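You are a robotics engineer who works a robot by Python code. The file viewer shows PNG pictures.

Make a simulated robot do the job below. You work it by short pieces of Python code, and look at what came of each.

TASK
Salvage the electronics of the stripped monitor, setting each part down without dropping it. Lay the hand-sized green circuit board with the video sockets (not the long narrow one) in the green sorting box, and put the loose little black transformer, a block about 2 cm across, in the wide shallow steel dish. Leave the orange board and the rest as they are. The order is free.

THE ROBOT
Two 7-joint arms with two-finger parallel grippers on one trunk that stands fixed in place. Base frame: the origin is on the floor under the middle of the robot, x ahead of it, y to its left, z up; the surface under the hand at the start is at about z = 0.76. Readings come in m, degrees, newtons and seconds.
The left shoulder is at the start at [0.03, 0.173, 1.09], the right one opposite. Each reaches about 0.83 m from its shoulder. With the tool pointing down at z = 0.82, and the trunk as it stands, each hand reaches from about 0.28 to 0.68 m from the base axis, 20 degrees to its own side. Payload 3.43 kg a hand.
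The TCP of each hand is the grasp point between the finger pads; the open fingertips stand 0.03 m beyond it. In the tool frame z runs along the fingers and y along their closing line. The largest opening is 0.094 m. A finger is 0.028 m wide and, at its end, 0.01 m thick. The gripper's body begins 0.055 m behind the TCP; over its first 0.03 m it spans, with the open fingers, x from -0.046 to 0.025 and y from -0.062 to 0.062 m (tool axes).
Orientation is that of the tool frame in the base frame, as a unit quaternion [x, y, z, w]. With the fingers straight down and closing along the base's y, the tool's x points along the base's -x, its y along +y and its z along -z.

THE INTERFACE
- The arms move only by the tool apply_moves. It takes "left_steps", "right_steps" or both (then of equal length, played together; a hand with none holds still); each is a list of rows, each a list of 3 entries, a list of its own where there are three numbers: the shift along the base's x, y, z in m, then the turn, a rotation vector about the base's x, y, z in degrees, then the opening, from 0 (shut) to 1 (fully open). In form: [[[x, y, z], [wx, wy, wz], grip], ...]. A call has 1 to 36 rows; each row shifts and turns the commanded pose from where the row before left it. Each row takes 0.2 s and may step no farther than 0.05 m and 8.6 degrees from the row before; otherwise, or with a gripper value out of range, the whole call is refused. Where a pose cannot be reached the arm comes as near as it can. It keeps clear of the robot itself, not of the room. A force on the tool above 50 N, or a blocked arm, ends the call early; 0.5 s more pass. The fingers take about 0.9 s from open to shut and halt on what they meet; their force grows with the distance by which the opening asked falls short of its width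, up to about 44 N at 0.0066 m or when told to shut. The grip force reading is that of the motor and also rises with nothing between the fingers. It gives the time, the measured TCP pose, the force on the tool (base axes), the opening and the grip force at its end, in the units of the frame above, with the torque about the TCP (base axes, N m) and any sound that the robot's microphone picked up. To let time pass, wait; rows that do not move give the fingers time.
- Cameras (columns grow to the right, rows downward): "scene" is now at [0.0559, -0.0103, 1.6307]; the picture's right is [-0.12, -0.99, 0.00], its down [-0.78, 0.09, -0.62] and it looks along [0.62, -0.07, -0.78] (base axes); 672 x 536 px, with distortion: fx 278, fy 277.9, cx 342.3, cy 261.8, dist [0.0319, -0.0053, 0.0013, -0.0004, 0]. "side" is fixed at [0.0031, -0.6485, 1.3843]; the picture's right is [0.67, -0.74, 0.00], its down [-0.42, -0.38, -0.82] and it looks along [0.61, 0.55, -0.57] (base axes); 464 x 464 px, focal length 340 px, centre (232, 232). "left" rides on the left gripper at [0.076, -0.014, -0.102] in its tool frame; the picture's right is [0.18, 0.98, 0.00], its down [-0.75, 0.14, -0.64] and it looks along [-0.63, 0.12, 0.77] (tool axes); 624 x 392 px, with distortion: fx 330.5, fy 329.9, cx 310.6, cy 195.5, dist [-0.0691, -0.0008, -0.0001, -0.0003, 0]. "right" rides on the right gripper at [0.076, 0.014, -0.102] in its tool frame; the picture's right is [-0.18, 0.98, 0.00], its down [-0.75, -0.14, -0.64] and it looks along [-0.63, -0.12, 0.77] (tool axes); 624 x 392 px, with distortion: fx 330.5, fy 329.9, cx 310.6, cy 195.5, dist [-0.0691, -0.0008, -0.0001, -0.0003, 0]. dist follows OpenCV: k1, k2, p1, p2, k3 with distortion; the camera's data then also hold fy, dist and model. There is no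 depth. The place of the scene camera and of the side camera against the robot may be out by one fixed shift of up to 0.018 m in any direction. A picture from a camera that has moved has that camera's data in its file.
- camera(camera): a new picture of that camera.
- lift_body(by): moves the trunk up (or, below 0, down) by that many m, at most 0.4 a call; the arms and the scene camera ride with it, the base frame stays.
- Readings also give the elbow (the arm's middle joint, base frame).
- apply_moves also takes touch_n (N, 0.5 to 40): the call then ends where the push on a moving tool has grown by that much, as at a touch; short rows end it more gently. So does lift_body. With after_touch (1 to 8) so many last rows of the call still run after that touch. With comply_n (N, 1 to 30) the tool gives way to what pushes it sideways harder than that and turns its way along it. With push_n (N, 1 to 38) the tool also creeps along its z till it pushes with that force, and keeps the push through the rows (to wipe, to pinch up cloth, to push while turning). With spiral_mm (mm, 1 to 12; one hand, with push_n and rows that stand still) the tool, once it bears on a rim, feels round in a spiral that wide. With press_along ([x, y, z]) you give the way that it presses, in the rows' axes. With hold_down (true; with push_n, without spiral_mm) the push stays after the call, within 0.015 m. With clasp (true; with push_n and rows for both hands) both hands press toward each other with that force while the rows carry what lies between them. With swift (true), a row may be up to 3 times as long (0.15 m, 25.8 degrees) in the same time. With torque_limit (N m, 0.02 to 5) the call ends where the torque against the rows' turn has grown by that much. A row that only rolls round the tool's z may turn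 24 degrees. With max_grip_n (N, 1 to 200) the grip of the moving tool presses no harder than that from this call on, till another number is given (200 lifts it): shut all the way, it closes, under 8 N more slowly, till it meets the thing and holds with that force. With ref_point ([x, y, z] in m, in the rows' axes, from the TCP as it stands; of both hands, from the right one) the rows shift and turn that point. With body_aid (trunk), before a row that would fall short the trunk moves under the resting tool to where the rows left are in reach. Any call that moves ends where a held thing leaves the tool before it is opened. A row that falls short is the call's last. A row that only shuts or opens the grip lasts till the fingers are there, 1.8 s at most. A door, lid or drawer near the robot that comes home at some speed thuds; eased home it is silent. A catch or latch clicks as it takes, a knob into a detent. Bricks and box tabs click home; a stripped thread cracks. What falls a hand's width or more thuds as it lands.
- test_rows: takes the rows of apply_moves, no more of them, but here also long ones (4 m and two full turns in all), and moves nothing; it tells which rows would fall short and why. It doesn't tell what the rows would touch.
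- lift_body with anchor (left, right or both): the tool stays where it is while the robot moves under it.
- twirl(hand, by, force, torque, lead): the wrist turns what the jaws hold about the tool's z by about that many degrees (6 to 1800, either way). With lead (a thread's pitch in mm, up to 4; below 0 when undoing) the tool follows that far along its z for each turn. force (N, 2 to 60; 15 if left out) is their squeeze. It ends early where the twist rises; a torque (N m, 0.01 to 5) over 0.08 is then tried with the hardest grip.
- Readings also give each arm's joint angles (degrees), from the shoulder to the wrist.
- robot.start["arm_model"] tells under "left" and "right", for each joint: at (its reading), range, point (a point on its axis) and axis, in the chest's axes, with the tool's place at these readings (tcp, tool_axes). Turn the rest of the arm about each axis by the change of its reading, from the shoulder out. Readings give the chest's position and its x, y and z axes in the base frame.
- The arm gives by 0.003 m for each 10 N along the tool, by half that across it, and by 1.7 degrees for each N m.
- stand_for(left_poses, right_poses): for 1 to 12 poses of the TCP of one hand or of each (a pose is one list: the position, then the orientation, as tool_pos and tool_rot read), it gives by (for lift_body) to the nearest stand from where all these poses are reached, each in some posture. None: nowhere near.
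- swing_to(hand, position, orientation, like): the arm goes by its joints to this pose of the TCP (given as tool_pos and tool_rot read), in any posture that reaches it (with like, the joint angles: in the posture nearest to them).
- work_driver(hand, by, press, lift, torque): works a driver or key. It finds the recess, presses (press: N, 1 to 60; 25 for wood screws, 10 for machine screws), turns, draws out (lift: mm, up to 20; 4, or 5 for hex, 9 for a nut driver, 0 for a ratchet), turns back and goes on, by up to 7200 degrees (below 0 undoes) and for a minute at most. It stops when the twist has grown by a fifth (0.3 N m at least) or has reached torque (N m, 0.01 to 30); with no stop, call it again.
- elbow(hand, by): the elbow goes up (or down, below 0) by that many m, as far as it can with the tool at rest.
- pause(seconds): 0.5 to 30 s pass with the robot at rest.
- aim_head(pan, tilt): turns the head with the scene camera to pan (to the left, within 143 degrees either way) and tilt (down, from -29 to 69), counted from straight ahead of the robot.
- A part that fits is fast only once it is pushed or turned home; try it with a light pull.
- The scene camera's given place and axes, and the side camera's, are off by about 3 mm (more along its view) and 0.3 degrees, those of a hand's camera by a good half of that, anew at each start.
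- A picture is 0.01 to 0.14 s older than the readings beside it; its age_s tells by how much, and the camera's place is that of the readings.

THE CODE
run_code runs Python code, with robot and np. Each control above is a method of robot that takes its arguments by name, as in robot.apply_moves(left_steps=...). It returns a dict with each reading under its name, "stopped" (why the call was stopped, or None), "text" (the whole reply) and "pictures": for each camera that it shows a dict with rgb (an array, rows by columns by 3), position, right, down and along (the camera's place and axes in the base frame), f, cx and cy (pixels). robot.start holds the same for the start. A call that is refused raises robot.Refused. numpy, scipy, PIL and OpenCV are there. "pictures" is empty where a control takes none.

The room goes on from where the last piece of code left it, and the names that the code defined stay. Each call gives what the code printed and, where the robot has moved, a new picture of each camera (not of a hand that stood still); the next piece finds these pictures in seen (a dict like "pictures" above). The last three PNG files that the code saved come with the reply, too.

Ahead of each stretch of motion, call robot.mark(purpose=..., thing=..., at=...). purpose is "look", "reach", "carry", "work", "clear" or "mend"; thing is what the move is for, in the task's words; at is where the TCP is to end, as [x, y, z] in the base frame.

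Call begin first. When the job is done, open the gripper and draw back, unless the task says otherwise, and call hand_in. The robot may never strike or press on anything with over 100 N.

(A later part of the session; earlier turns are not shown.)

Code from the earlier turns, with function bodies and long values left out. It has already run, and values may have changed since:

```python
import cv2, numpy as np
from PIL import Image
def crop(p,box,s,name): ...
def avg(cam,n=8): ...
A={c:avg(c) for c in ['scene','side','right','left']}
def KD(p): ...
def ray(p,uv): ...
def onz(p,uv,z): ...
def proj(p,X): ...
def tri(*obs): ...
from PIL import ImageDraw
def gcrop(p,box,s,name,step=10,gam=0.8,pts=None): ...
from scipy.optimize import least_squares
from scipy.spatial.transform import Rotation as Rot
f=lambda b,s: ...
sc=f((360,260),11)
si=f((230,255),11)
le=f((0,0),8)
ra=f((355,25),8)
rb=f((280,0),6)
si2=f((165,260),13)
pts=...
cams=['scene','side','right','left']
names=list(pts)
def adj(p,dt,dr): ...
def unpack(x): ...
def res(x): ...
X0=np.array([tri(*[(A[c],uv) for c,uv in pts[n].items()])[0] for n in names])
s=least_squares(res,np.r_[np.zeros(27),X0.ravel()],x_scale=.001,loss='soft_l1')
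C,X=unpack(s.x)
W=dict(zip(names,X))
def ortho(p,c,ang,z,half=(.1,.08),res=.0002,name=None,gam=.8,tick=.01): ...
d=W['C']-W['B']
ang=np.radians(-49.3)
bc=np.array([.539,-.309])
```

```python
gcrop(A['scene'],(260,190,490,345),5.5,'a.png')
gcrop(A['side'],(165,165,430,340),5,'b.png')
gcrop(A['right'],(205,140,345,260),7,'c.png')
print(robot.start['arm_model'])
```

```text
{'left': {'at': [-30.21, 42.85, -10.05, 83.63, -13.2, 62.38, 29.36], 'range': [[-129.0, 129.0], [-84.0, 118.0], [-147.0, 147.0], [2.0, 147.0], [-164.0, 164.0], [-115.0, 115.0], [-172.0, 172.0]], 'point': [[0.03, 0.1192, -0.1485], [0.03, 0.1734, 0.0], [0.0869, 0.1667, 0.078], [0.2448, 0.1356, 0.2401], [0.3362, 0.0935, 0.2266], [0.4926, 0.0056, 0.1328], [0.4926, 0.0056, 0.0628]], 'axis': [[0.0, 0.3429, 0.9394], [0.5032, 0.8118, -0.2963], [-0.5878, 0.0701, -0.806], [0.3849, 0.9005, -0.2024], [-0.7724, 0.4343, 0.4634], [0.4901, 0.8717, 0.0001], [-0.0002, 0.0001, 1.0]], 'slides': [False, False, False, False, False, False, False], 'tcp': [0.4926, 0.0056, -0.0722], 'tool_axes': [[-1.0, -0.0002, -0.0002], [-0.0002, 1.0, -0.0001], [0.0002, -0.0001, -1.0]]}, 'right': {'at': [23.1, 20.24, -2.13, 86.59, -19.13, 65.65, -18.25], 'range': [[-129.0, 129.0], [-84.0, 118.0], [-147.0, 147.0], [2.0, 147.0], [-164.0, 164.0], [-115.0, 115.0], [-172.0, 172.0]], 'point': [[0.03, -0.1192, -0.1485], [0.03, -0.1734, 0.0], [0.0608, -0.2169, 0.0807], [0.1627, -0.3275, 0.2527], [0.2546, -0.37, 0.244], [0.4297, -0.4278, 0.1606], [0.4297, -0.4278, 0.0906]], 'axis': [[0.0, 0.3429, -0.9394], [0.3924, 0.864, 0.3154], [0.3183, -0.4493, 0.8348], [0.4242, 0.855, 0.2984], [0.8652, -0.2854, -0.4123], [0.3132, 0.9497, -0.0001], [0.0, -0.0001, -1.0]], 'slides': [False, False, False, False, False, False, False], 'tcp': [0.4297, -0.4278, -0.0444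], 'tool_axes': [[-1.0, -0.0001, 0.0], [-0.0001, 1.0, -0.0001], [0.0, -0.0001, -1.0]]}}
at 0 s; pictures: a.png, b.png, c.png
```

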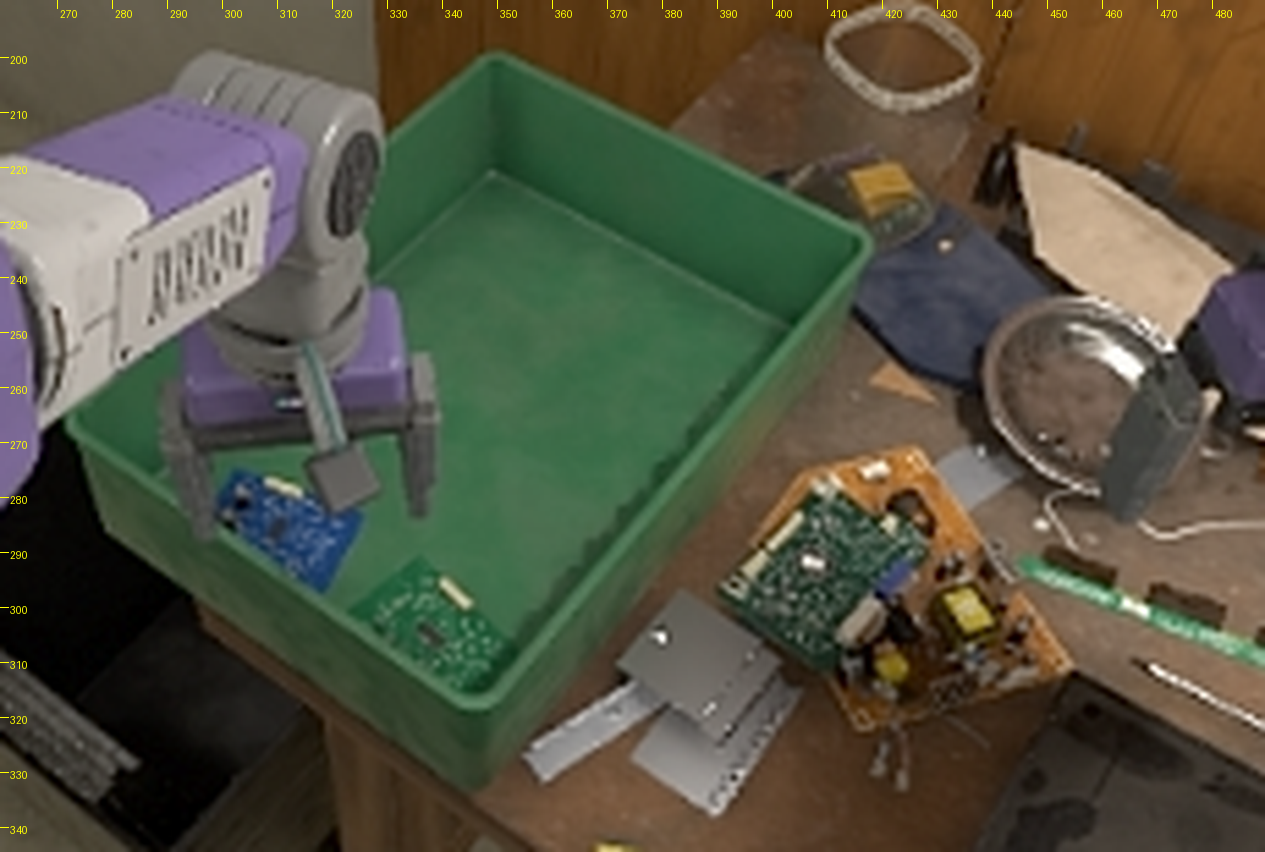

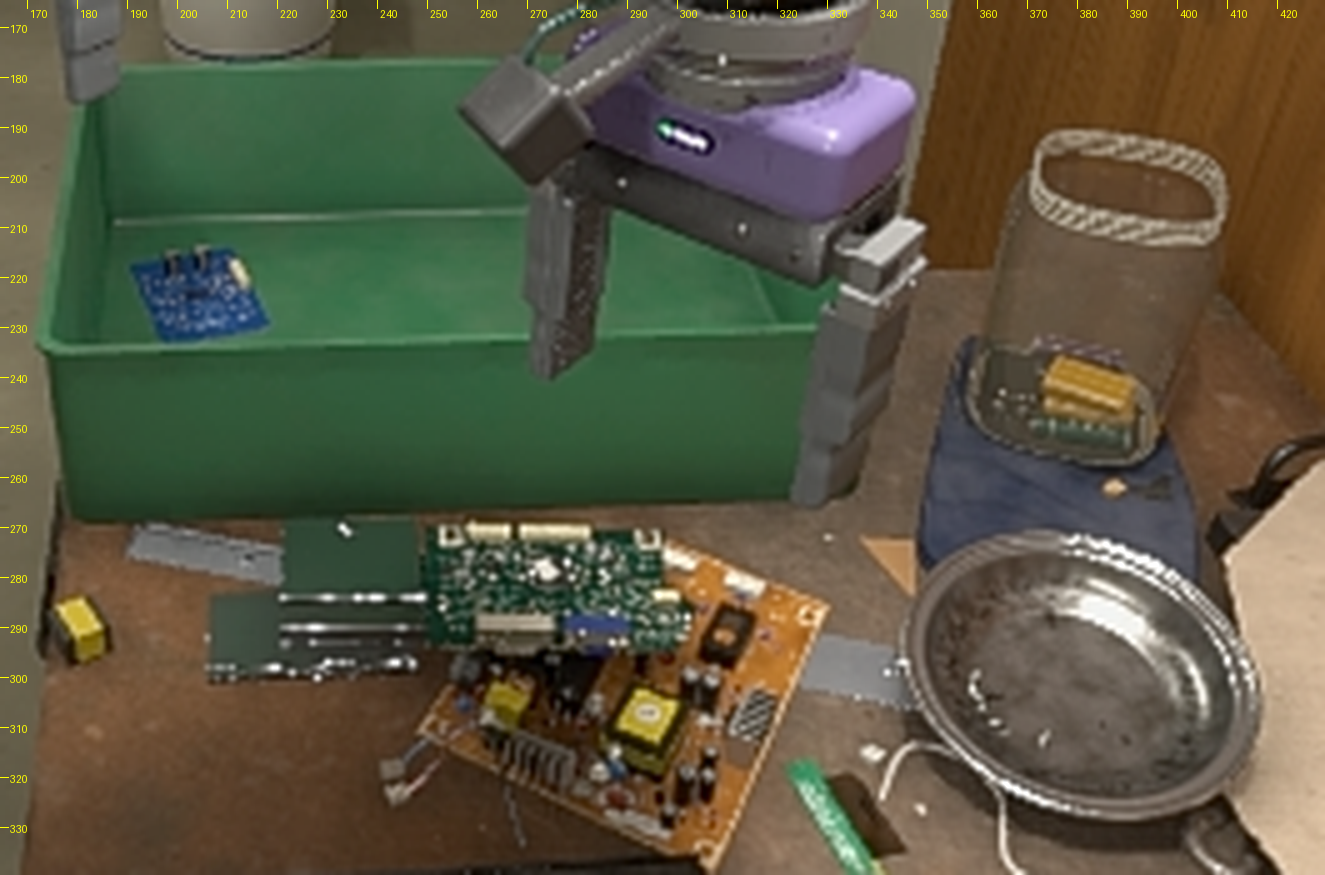

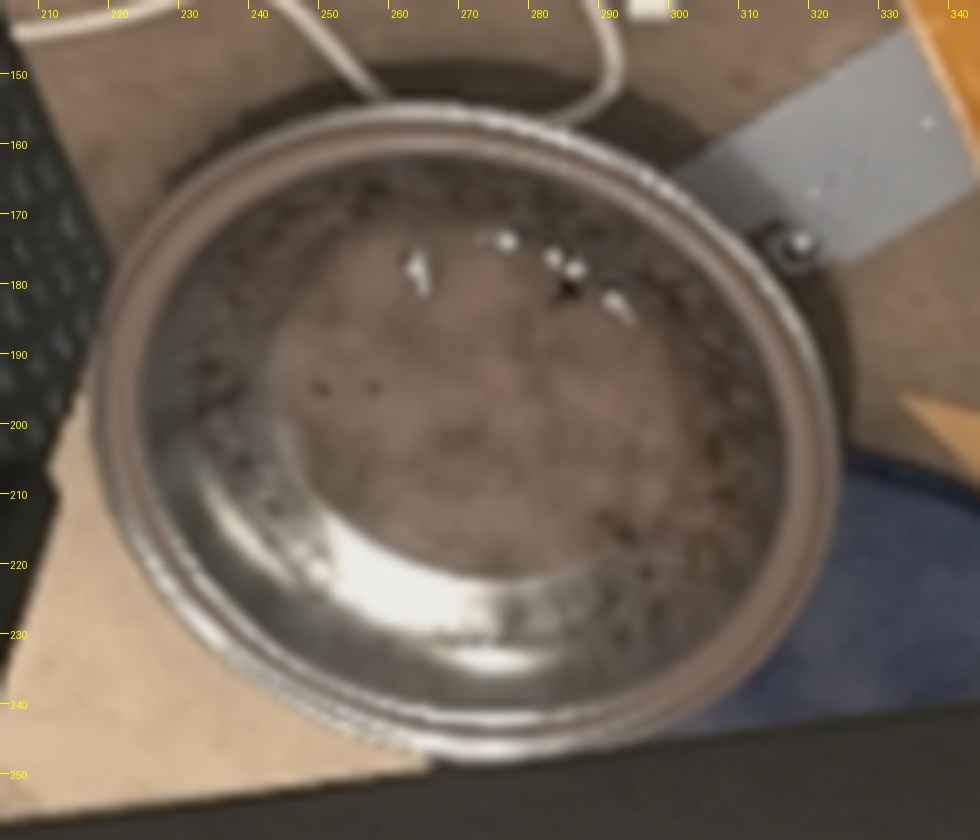

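```python
s2=f((260,190),5.5);i2=f((165,165),5);r2=f((205,140),7)
print('near rim corner',tri((C['scene'],s2(476,706)),(C['side'],i2(44,346))))
print('blue conn',tri((C['scene'],s2(284,487)),(C['side'],i2(239,272)),(C['left'],(305,168))))
print('blue corner',tri((C['scene'],s2(365,513)),(C['side'],i2(271,329)),(C['left'],(267,143))))
zr=tri((C['scene'],s2(476,706)),(C['side'],i2(44,346)))[0][2]
for uv in [(476,706),(68,425),(495,55),(868,238)]:print('rim',onz(C['scene'],s2(*uv),zr))
for uv in [(492,172),(790,330),(422,558),(515,640),(365,513),(560,420)]:print('floor',onz(C['scene'],s2(*uv),.762))
rim={'right':[r2(*q) for q in [(420,102),(600,140),(740,235),(820,360),(840,480),(790,625),(650,730),(490,762),(300,712),(160,595),(92,420),(125,250),(250,140)]],
'side':[i2(*q) for q in [(902,650),(940,575),(1050,532),(1170,565),(1240,630),(1265,710),(1225,790),(1130,820),(1010,790),(930,725)]],
'scene':[s2(*q) for q in [(981,370),(1005,318),(1070,295),(1140,315),(1000,435),(1050,480)]]}
def rr(x): return np.array([np.linalg.norm(onz(C[c],uv,x[2])[:2]-x[:2])-x[3] for c in rim for uv in rim[c]])
s=least_squares(rr,[.65,-.52,.79,.07]);print('dish',s.x,np.abs(s.fun).max());dish=s.x
print('dish floor',onz(C['right'],r2(475,400),.762),onz(C['right'],r2(275,400),.762))
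ortho(C['scene'],W['trafo'],0,.7777,half=(.04,.04),res=.0001,name='a.png');ortho(C['side'],W['trafo'],0,.7777,half=(.04,.04),res=.0001,name='b.png')
ortho(C['scene'],(.6,-.25),0,.76,half=(.4,.5),res=.001,name='c.png',tick=.05)
```

```text
near rim corner (array([ 0.4273, -0.0698,  0.8785]), [0.3, 0.3])
blue conn (array([0.6599, 0.0286, 0.769 ]), [0.9, 0.7, 1.0])
blue corner (array([ 0.6365, -0.0239,  0.7607]), [1.1, 0.5, 0.9])
rim [ 0.4276 -0.0699  0.8785]
rim [0.6444 0.1518 0.8785]
rim [ 0.9577 -0.1543  0.8785]
rim [ 0.7382 -0.3767  0.8785]
floor [ 0.9546 -0.1538  0.762 ]
floor [ 0.7605 -0.3495  0.762 ]
floor [ 0.5964 -0.0575  0.762 ]
floor [ 0.5284 -0.1094  0.762 ]
floor [ 0.6366 -0.0232  0.762 ]
floor [ 0.6985 -0.1668  0.762 ]
dish [ 0.6535 -0.5302  0.7965  0.0846] 0.011341492300624118
dish floor [ 0.6644 -0.5317  0.762 ] [ 0.6564 -0.5749  0.762 ]
at 0 s; pictures: a.png, b.png, c.png
```

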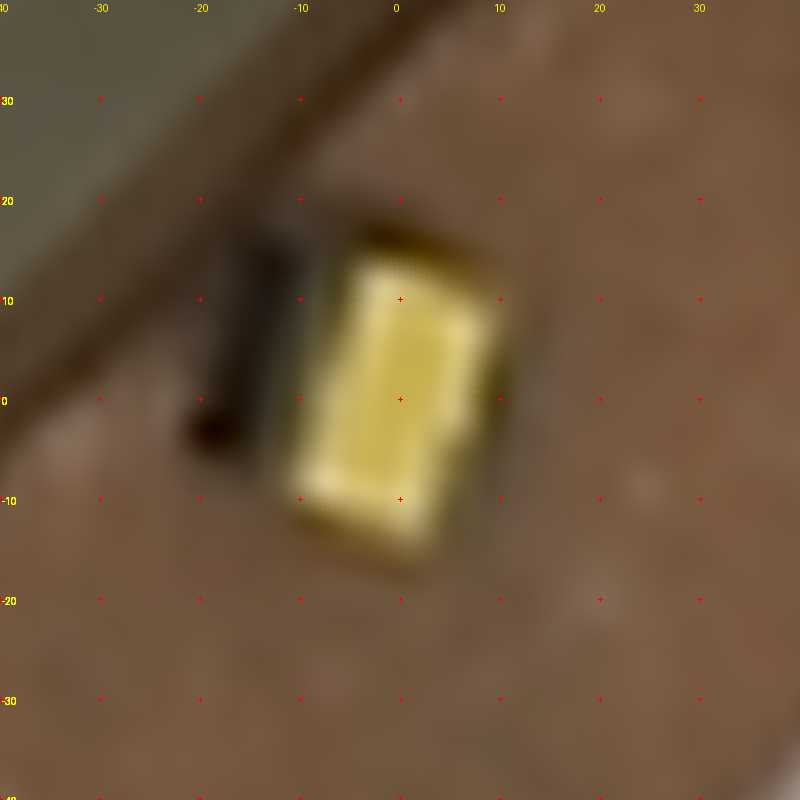

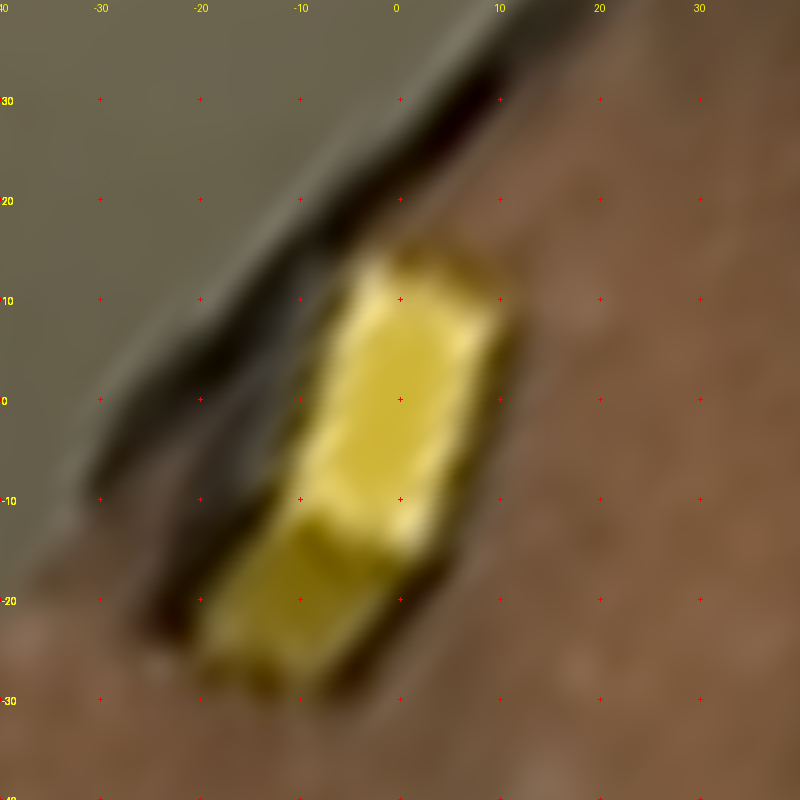

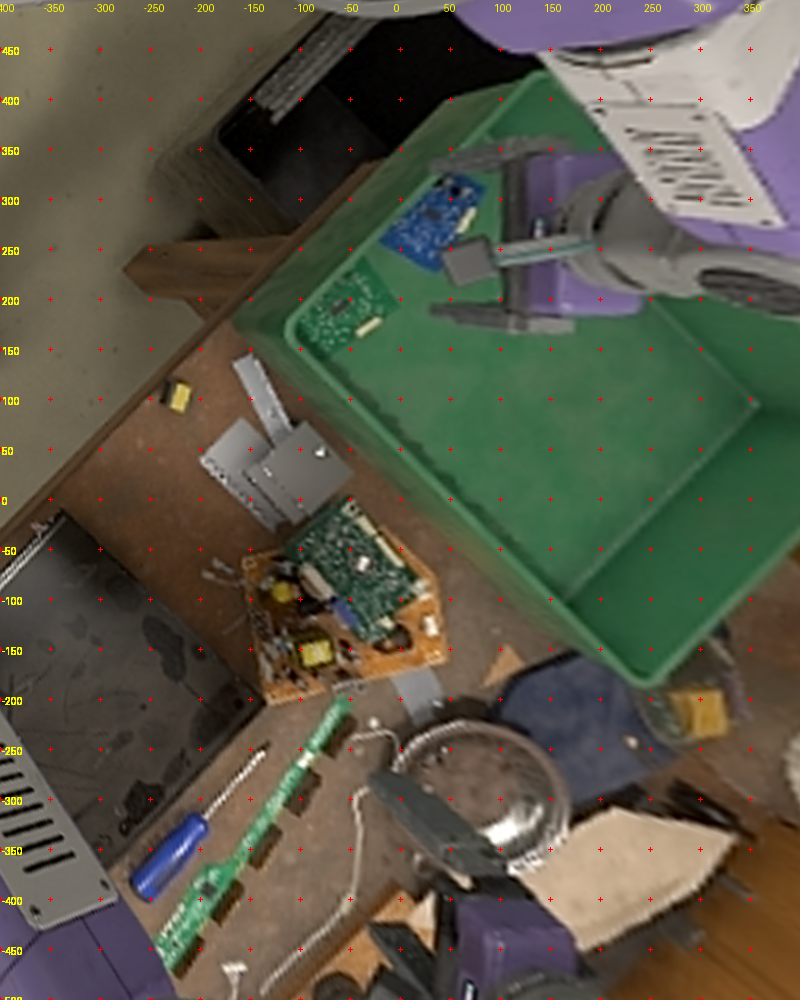

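```python
print(np.round(s.fun*1000,1))
R0=Rot.from_quat([0,1,0,0])
def ori(yaw,pitch=0): return Rot.from_euler('z',yaw,degrees=True)*Rot.from_euler('y',-pitch,degrees=True)*R0
e1=np.array([np.cos(ang),np.sin(ang),0]);e2=np.array([-np.sin(ang),np.cos(ang),0])
def B(u,v,z): return np.array([bc[0],bc[1],z])+u*e1+v*e2
last=robot.start
def cur(): return np.array(last['right_tool_pos']),Rot.from_quat(last['right_tool_rot'])
from scipy.interpolate import PchipInterpolator
def plan(wps,R1,g0,g1=None,start=None,step=.035,rstep=7.,rspan=(0,1),gspan=(0,1),nmin=2):
    p0,Ra=start or cur(); g1=g0 if g1 is None else g1
    Pw=np.array([p0]+list(wps));L=np.r_[0,np.cumsum(np.linalg.norm(np.diff(Pw,axis=0),axis=1))]
    F=PchipInterpolator(L/L[-1],Pw);rv=np.zeros(3) if R1 is None else np.degrees((R1*Ra.inv()).as_rotvec())
    for n in range(nmin,37):
        t=np.linspace(0,1,n+1);q=.35*t+.65*(3*t*t-2*t**3)
        dp=np.diff(F(q),axis=0);dr=np.diff(np.clip((q-rspan[0])/(rspan[1]-rspan[0]),0,1))[:,None]*rv
        if np.linalg.norm(dp,axis=1).max()<=step and np.linalg.norm(dr,axis=1).max()<=rstep:break
    g=g0+(g1-g0)*np.clip((q[1:]-gspan[0])/(gspan[1]-gspan[0]),0,1)
    return [[a.tolist(),b.tolist(),float(c)] for a,b,c in zip(dp,dr,g)]
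def go(rows,**k):
    global last
    last=robot.apply_moves(right_steps=rows,**k)
    print(len(rows),'rows',{a:last[a] for a in ['stopped','clock','right_tool_pos','right_tool_rot','right_ft_force','right_wrist_torque','right_width','right_gripper_force','right_joint angles','right_elbow','chest position']})
    print([l for l in last['text'].splitlines() if 'sound' in l.lower() or 'hear' in l.lower()])
    return last
def chain(poses):
    p,R=cur();rows=[]
    for q,Rq in poses:
        rows.append([(np.array(q)-p).tolist(),np.degrees((Rq*R.inv()).as_rotvec()).tolist(),.4]);p,R=np.array(q),Rq
    return rows
Rb=ori(-49.3)
seq=[(B(-.013,-.037,.88),Rb),(B(-.013,-.037,.817),Rb),(B(-.013,-.037,.94),Rb),([.635,-.155,.94],Rb),([.635,-.155,.793],Rb),([.635,-.155,.94],Rb),([.37,-.2,.94],ori(-17,28)),([.36,-.14,.795],ori(-17,28)),([.36,-.2,.88],ori(-17,28)),([.635,-.517,.86],ori(-29,28)),([.635,-.517,.797],ori(-29,28))]
print(robot.test_rows(right_steps=chain(seq))['text'])
```

```text
[  3.9   2.2  -1.6  -5.1  -5.4  -1.3   4.1   6.6   0.2  -8.5 -11.3  -4.3
   1.5  -3.8  -8.5   8.2  11.    1.7  -5.9  -1.6   7.1   9.4   4.5  -7.4
  -3.3   3.1  -1.   -0.7   5.9]
right hand would fall short: row 9 (row 9: joint 4 at its end (1 is at the shoulder); short by 0.036 m and 0.0 degrees; another posture of the arm reaches the last pose; with body_aid the robot looks for a place from which the rows are in reach)
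at 0 s; pictures: scene, side
```

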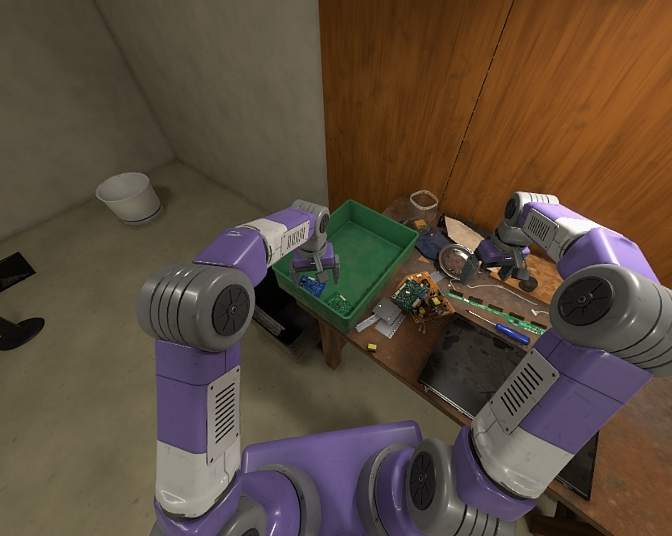

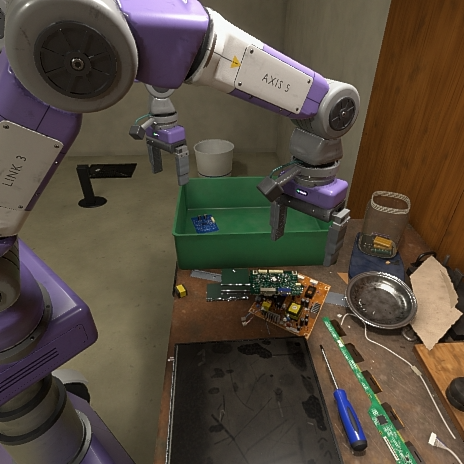

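```python
hov=B(-.014,-.038,.858)
robot.mark(purpose='reach',thing='green circuit board with the video sockets',at=B(-.014,-.038,.817).tolist())
go(plan([B(-.005,-.055,.92),hov],Rb,1,.42,rspan=(0,.9)))
```

```text
11 rows {'stopped': None, 'clock': 3.0, 'right_tool_pos': [0.5006, -0.325, 0.8582], 'right_tool_rot': [0.417, 0.909, -0.001, 0.0], 'right_ft_force': [-1.3, -0.3, -0.1], 'right_wrist_torque': [0.0, -0.02, 0.01], 'right_width': 0.0388, 'right_gripper_force': 0.1, 'right_joint angles': [9.2, 45.6, -12.8, 88.2, -15.1, 41.8, 42.4], 'right_elbow': [0.2814, -0.2861, 1.2633], 'chest position': [-0.0008, 0.0004, 1.0904]}
[]
at 3 s; pictures: scene, right, side
```

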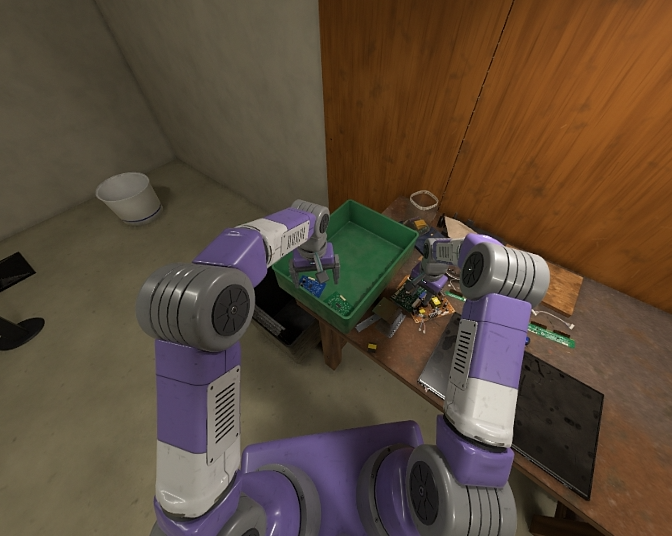

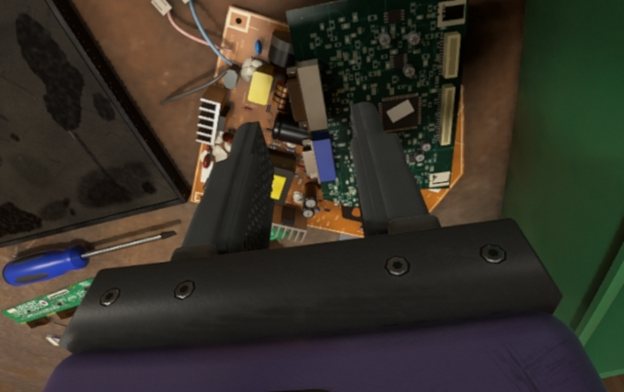

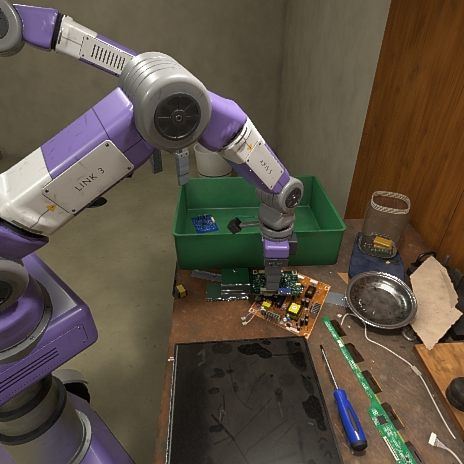

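```python
H1=avg('right')
gcrop(H1,(225,0,375,200),6,'a.png',gam=.6,pts=np.array([W[k] for k in['oh3','B','dvi','vga','C']]))
gcrop(H1,(340,0,490,200),6,'b.png',gam=.6,pts=np.array([W[k] for k in['cap1','cap2','cap3','holeA','holeD','shortc','longc']]))
ortho(H1,bc,ang,.7945,half=(.07,.08),res=.00015,name='c.png',gam=.6)
```

```text
at 3 s; pictures: a.png, b.png, c.png
```

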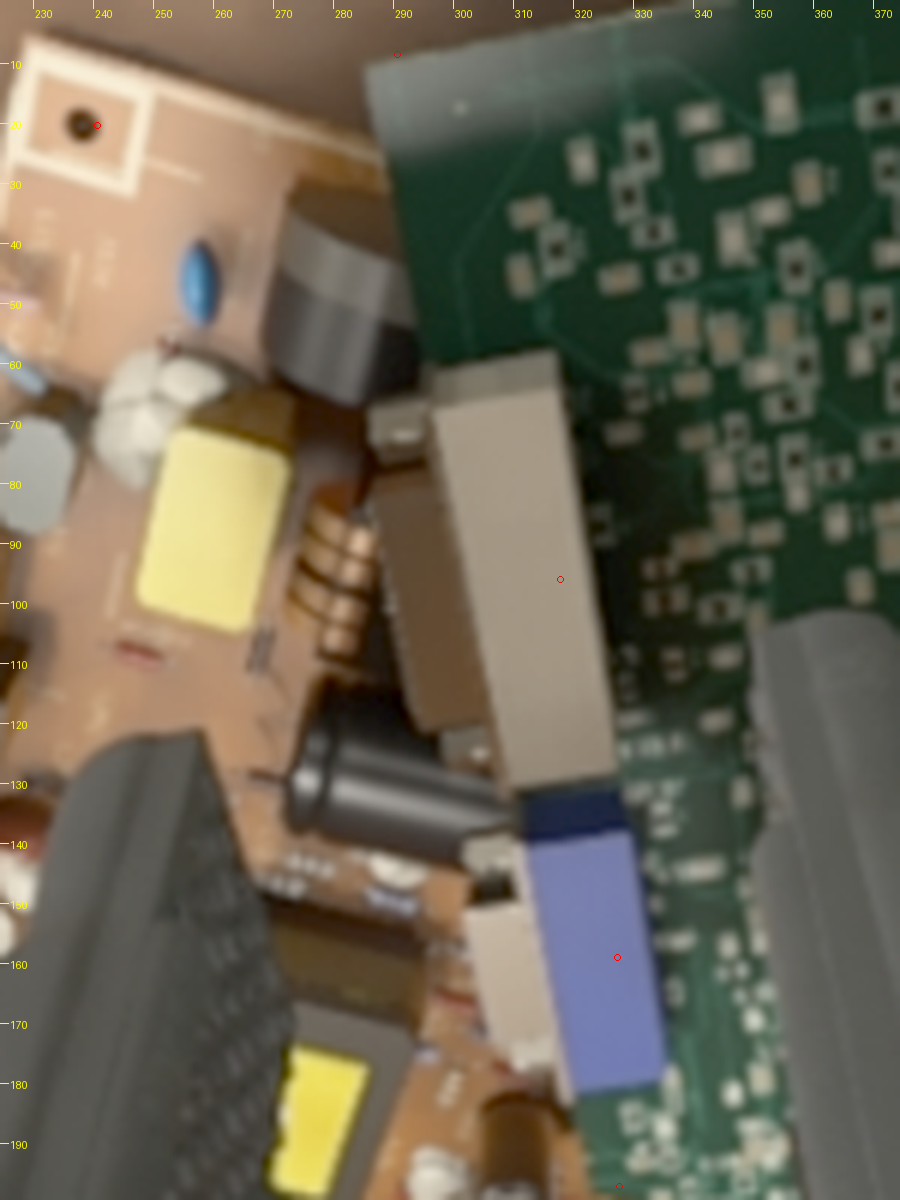

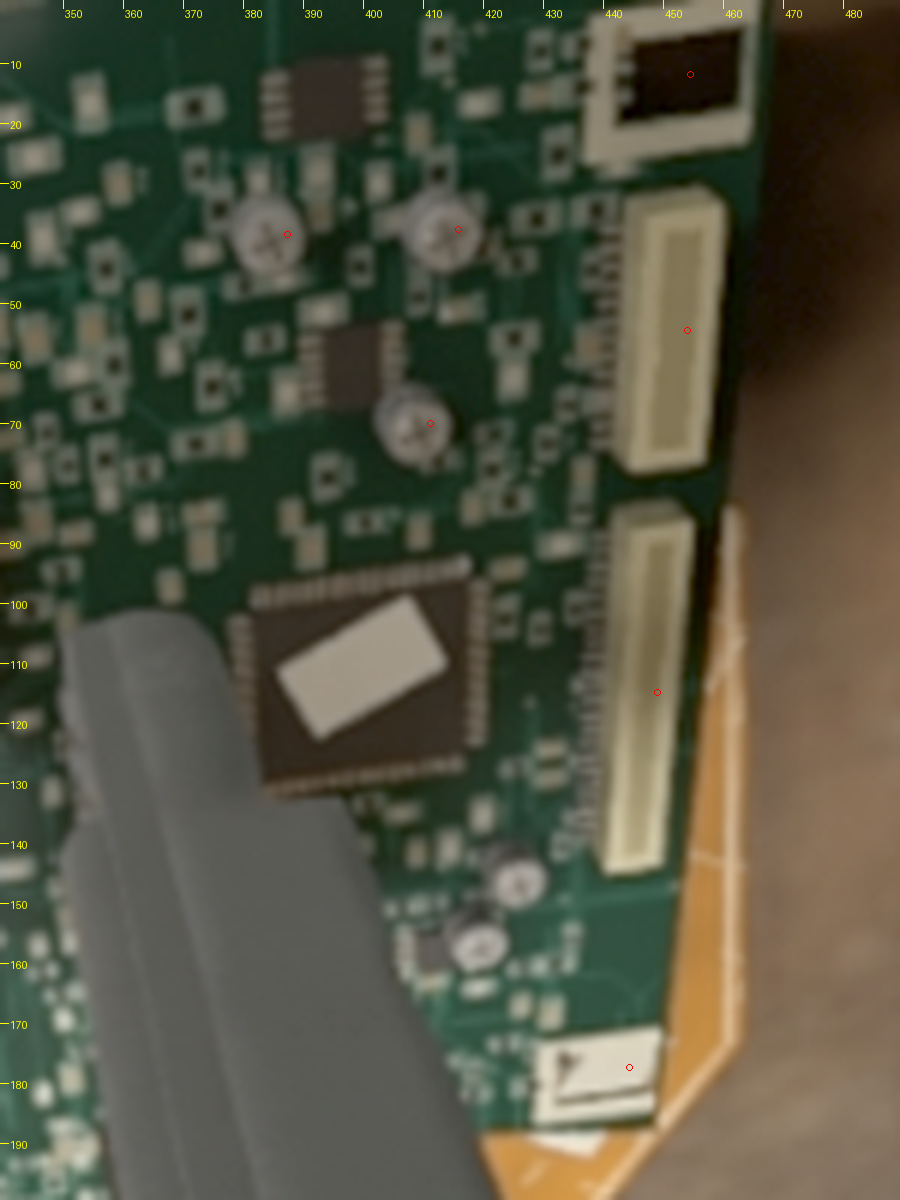

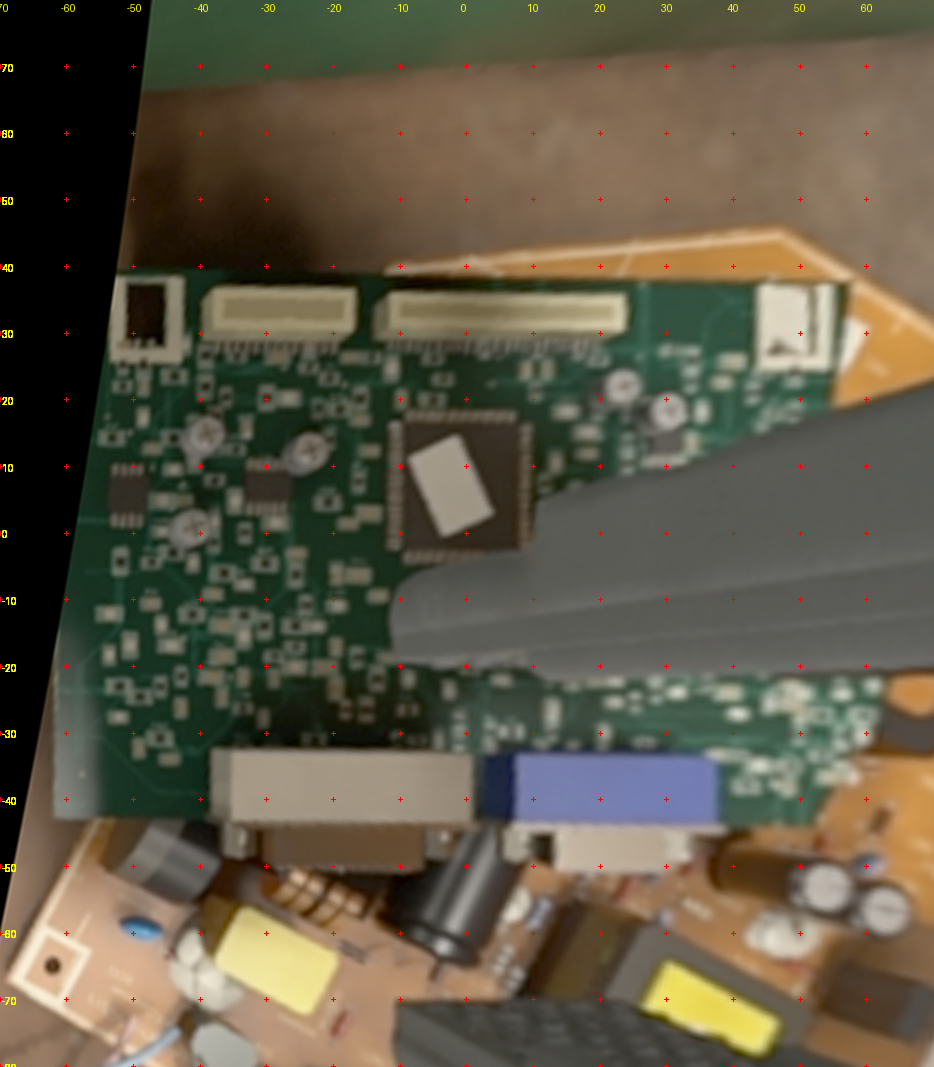

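```python
h1=f((225,0),6);h2=f((340,0),6)
for n,uv in dict(oh3=h1(81,125),B=h1(365,66),dvi=h1(531,604),vga=h1(596,966),cap1=h2(268,238),cap2=h2(444,236),cap3=h2(416,430),shortc=h2(678,340),longc=h2(647,703)).items(): pts[n]['h1']=uv
pts['ycap']=dict(h1=h1(213,530),right=ra(385,195),side=si(402,543))
pts['d1']=dict(h1=h1(559,388),right=ra(674,333))
pts['d2']=dict(h1=h1(619,777),right=ra(468,530))
pts['d3']=dict(h1=h1(441,408),right=ra(625,282))
pts['v1']=dict(h1=h1(629,829),right=ra(433,562))
pts['v2']=dict(h1=h1(667,1083),right=ra(272,713))
pts['blue']=dict(h1=h1(199,283),right=ra(496,79),side=si(305,557))
names=list(pts);A['h1']=H1
def camadj(p,x):
    M=np.array([p['right'],p['down'],p['along']]).T; return adj(p,M@x[:3],M@x[3:6])
def unpack(x):
    sh=x[:3];C={}
    for i,c in enumerate(cams):
        C[c]=adj(A[c],x[3+6*i:6+6*i]+sh,x[6+6*i:9+6*i]) if i<2 else camadj(A[c],x[3+6*i:9+6*i])
    C['h1']=camadj(H1,x[15:21])
    return C,x[27:].reshape(-1,3)
X0=np.array([tri(*[(A[c],uv) for c,uv in pts[n].items()])[0] for n in names])
sb=least_squares(res,np.r_[np.zeros(27),X0.ravel()],x_scale=.001,loss='soft_l1')
C,X=unpack(sb.x);print(sb.cost,sb.x[:3],sb.x[3:27].reshape(4,6));he=sb.x[15:21]
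W=dict(zip(names,X))
def uvz(X): d=X-B(0,0,0); return np.round(1000*np.array([d@e1,d@e2,d[2]]),1)
for n in names: print(n,W[n],uvz(W[n]),np.round(max(np.abs(proj(C[c],W[n])[0]-uv).max() for c,uv in pts[n].items()),1))
J=sb.jac;cov=np.linalg.inv(J.T@J);i=27+3*names.index('dvi');print(np.sqrt(np.diag(cov))[i:i+3])
print('nose',uvz(onz(C['h1'],h1(372,505),.793)),uvz(onz(C['h1'],h1(413,715),.793)))
print('tips',uvz(onz(C['h1'],h1(203,731),.8282)),uvz(onz(C['h1'],h1(752,630),.8282)))
```

```text
13.930429353317615 [ 0.0027 -0.0026 -0.0121] [[-0.0008 -0.0006  0.0003 -0.0009  0.0018 -0.0056]
 [ 0.0011  0.0004 -0.0011  0.0008  0.0017 -0.0043]
 [ 0.0003 -0.0005  0.0001 -0.0021  0.0005 -0.0014]
 [-0.0003 -0.0004 -0.0014  0.0013 -0.0022 -0.    ]]
oh1 [ 0.4709 -0.4459  0.764 ] [  59.4 -140.9  764. ] 0.1
oh2 [ 0.6318 -0.4066  0.7627] [134.5   6.7 762.7] 0.3
oh3 [ 0.4471 -0.3128  0.7629] [-57.  -72.2 762.9] 0.3
label [ 0.5034 -0.3922  0.7854] [ 39.9 -81.3 785.4] 0.2
A [ 0.5321 -0.2366  0.7878] [-59.4  42.  787.8] 0.4
B [ 0.4667 -0.2909  0.7873] [-60.9 -43.  787.3] 0.3
smallc [ 0.5658 -0.3598  0.7938] [ 56.  -12.8 793.8] 0.1
shortc [ 0.5467 -0.2657  0.7941] [-27.8  34.  794.1] 0.4
longc [ 0.5682 -0.2914  0.7938] [  5.7  33.6 793.8] 0.1
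dvi [ 0.4981 -0.319   0.7989] [-19.1 -37.5 798.9] 0.5
vga [ 0.5227 -0.3483  0.7987] [ 19.1 -38.  798.7] 0.2
wconn [ 0.6235 -0.3725  0.7711] [103.2  22.7 771.1] 0.4
wsq [ 0.5715 -0.4725  0.7621] [145.1 -82.  762.1] 0.1
screw [ 0.513  -0.2     0.7774] [-99.6  51.4 777.4] 0.8
holeA [ 0.535  -0.2509  0.7887] [-46.7  34.8 788.7] 0.1
holeD [ 0.6013 -0.3271  0.7884] [ 54.4  35.4 788.4] 0.2
cap1 [ 0.5129 -0.277   0.7941] [-41.3   1.1 794.1] 0.3
cap2 [ 0.5247 -0.2696  0.7943] [-39.2  14.8 794.3] 0.3
cap3 [ 0.5331 -0.2829  0.7939] [-23.6  12.5 793.9] 0.1
C [ 0.5437 -0.3806  0.7882] [ 57.3 -43.1 788.2] 1.2
trafo [ 0.3738 -0.1459  0.7796] [-231.4  -18.9  779.6] 0.1
ycap [ 0.473  -0.3353  0.7787] [-23.1 -67.2 778.7] 0.1
d1 [ 0.4908 -0.302   0.7988] [-36.7 -32.  798.8] 0.1
d2 [ 0.5135 -0.3293  0.7993] [ -1.3 -32.6 799.3] 0.1
d3 [ 0.4835 -0.3085  0.7979] [-36.6 -41.7 797.9] 0.3
v1 [ 0.5175 -0.3339  0.7984] [  4.8 -32.5 798.4] 0.4
v2 [ 0.5367 -0.3571  0.7985] [ 34.9 -33.1 798.5] 0.3
blue [ 0.4625 -0.3181  0.7702] [-43.  -63.9 770.2] 0.3
[0.0008 0.0009 0.0019]
nose [-27.9 -49.8 793. ] [ -7.7 -50.6 793. ]
tips [-26.4 -60.7 828.2] [-27.  -20.2 828.2]
at 3 s; pictures: none, as the robot has not moved
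```

```python
gp=B(-.015,-.0405,.8195)
robot.mark(purpose='reach',thing='green circuit board with the video sockets',at=gp.tolist())
go(plan([gp],ori(-49.9),.42,.42,step=.012),touch_n=3)
print(uvz(cur()[0]))
H2=camadj(avg('right',4),he)
gcrop(H2,(225,40,425,230),5,'a.png',gam=.6,pts=np.array([W[k] for k in['B','d1','d2','d3','v1','v2','cap1','cap3']]))
```

```text
5 rows {'stopped': "stopped in row 5 (right hand): the force on the tool changed by as much as was asked; the commanded pose now lies on the row's line, as far along as the tool got", 'clock': 5.4, 'right_tool_pos': [0.498, -0.3258, 0.8208], 'right_tool_rot': [0.421, 0.907, 0.0, 0.0], 'right_ft_force': [-0.1, 0.4, -0.2], 'right_wrist_torque': [-0.02, -0.01, -0.01], 'right_width': 0.0388, 'right_gripper_force': 0.1, 'right_joint angles': [10.6, 49.8, -13.1, 87.9, -14.9, 37.4, 42.6], 'right_elbow': [0.2936, -0.2895, 1.2429], 'chest position': [-0.0009, 0.0004, 1.0904]}
[]
[-14.  -42.  820.8]
at 5 s; pictures: scene, right, side, a.png
```

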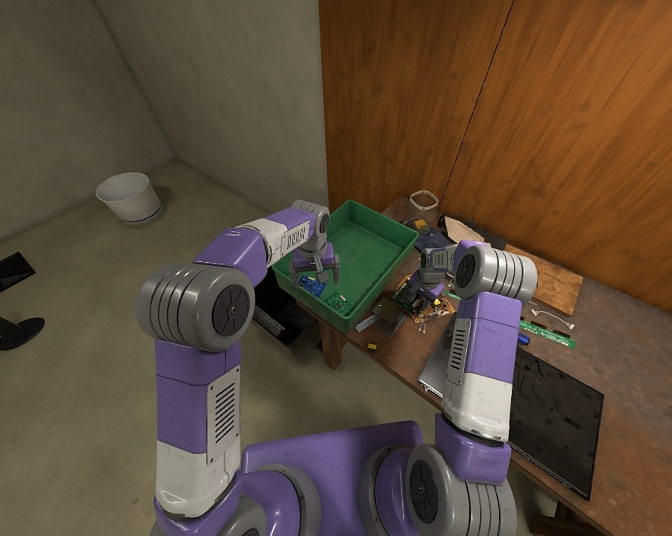

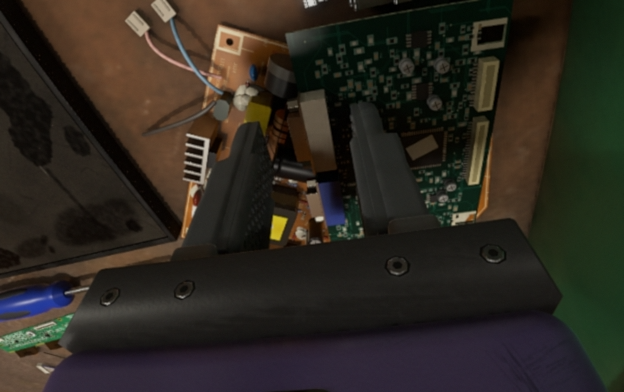

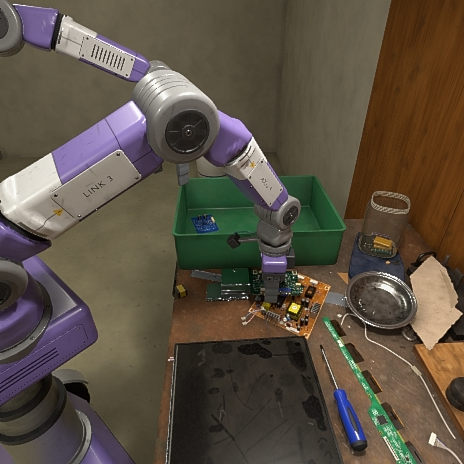

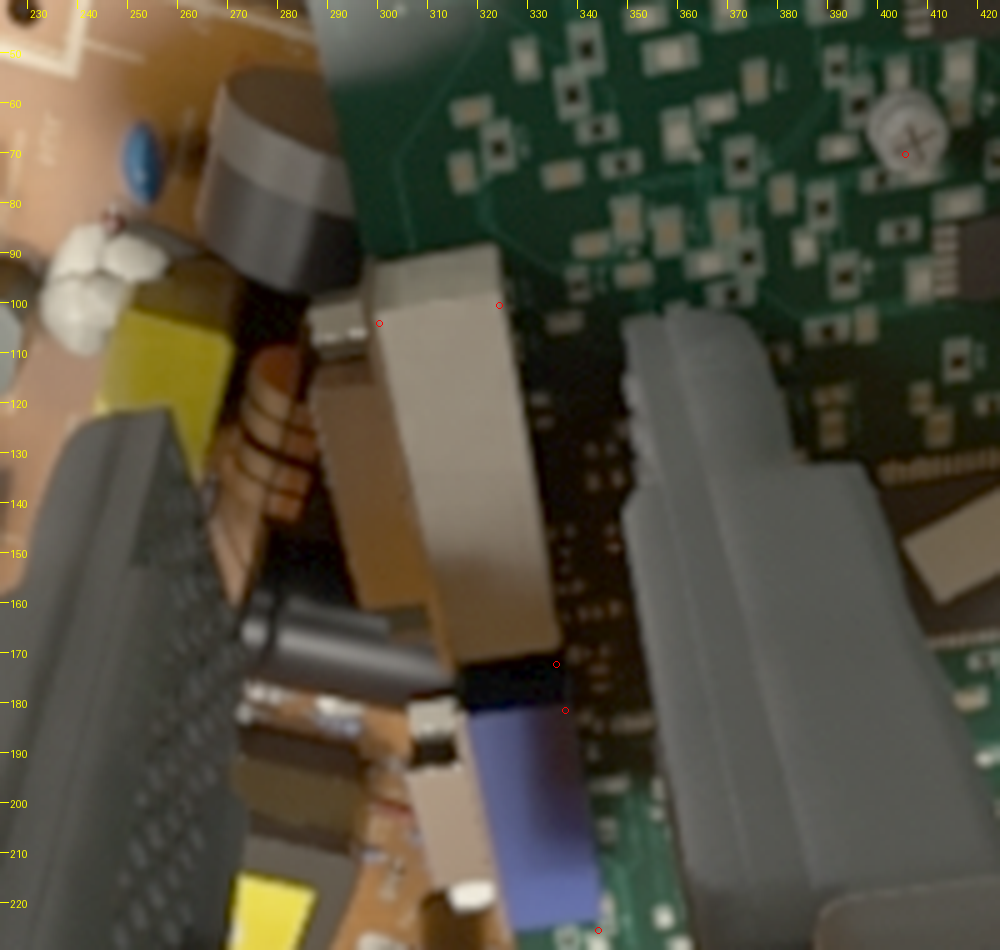

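```python
d=e2*.0008+np.array([0,0,.0003])
go([[d.tolist(),[0,0,0],.3],[[0,0,0],[0,0,0],0]],max_grip_n=30)
H3=camadj(avg('right',4),he)
gcrop(H3,(225,40,425,230),5,'a.png',gam=.6)
```

```text
2 rows {'stopped': None, 'clock': 6.9, 'right_tool_pos': [0.4982, -0.3219, 0.8202], 'right_tool_rot': [0.421, 0.907, -0.001, 0.0], 'right_ft_force': [-0.3, 0.3, -0.4], 'right_wrist_torque': [-0.03, -0.01, -0.02], 'right_width': 0.0162, 'right_gripper_force': 25.9, 'right_joint angles': [10.2, 49.8, -13.3, 88.1, -14.9, 37.3, 42.9], 'right_elbow': [0.2915, -0.2895, 1.2425], 'chest position': [-0.0008, 0.0004, 1.0904]}
[]
at 7 s; pictures: scene, right, side, a.png
```

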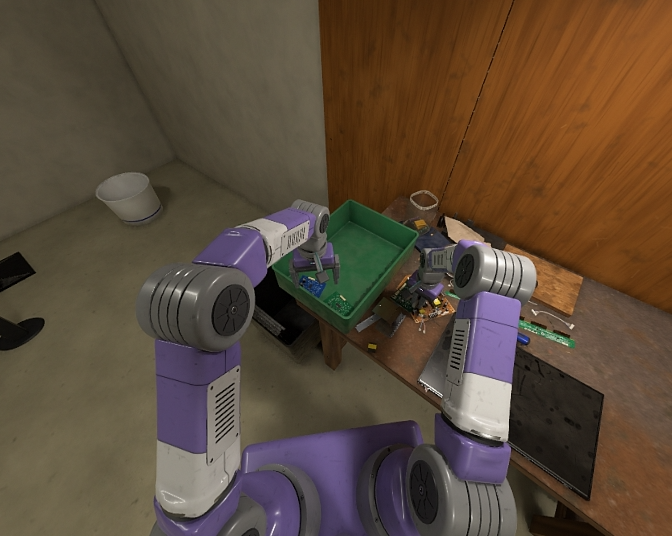

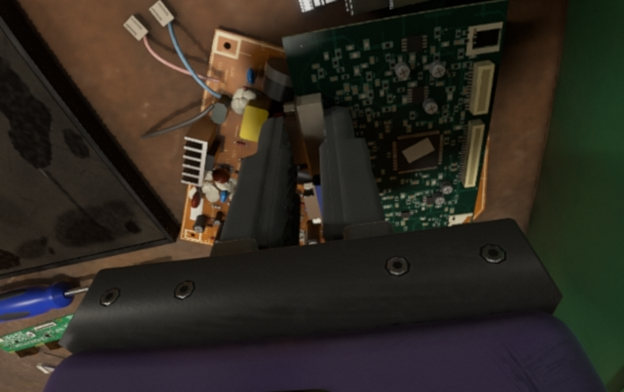

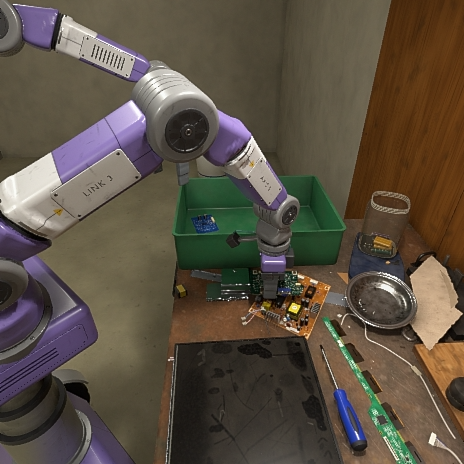

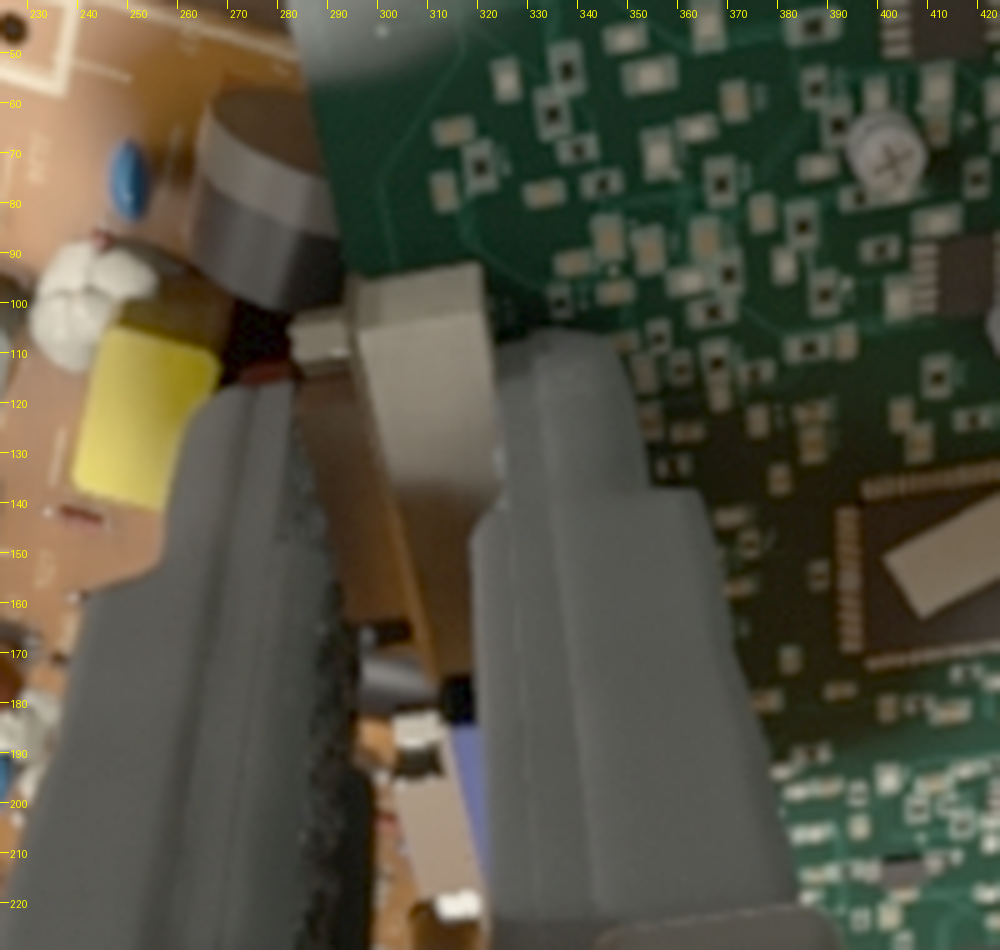

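```python
place=np.array([.635,-.158,.795])
robot.mark(purpose='carry',thing='green circuit board with the video sockets',at=place.tolist())
p,_=cur()
go(plan([p+[0,0,.035]],None,0,step=.012))
H4=camadj(avg('right',4),he)
gcrop(avg('side',4),(220,220,350,345),8,'a.png')
```

```text
4 rows {'stopped': None, 'clock': 8.1, 'right_tool_pos': [0.4996, -0.3239, 0.8561], 'right_tool_rot': [0.421, 0.907, -0.001, 0.0], 'right_ft_force': [-0.2, -0.1, -0.2], 'right_wrist_torque': [0.01, -0.02, 0.01], 'right_width': 0.0162, 'right_gripper_force': 25.2, 'right_joint angles': [8.8, 45.6, -13.4, 88.7, -14.7, 41.1, 42.7], 'right_elbow': [0.2786, -0.2859, 1.2631], 'chest position': [-0.0008, 0.0004, 1.0904]}
[]
at 8 s; pictures: scene, right, side, a.png
```

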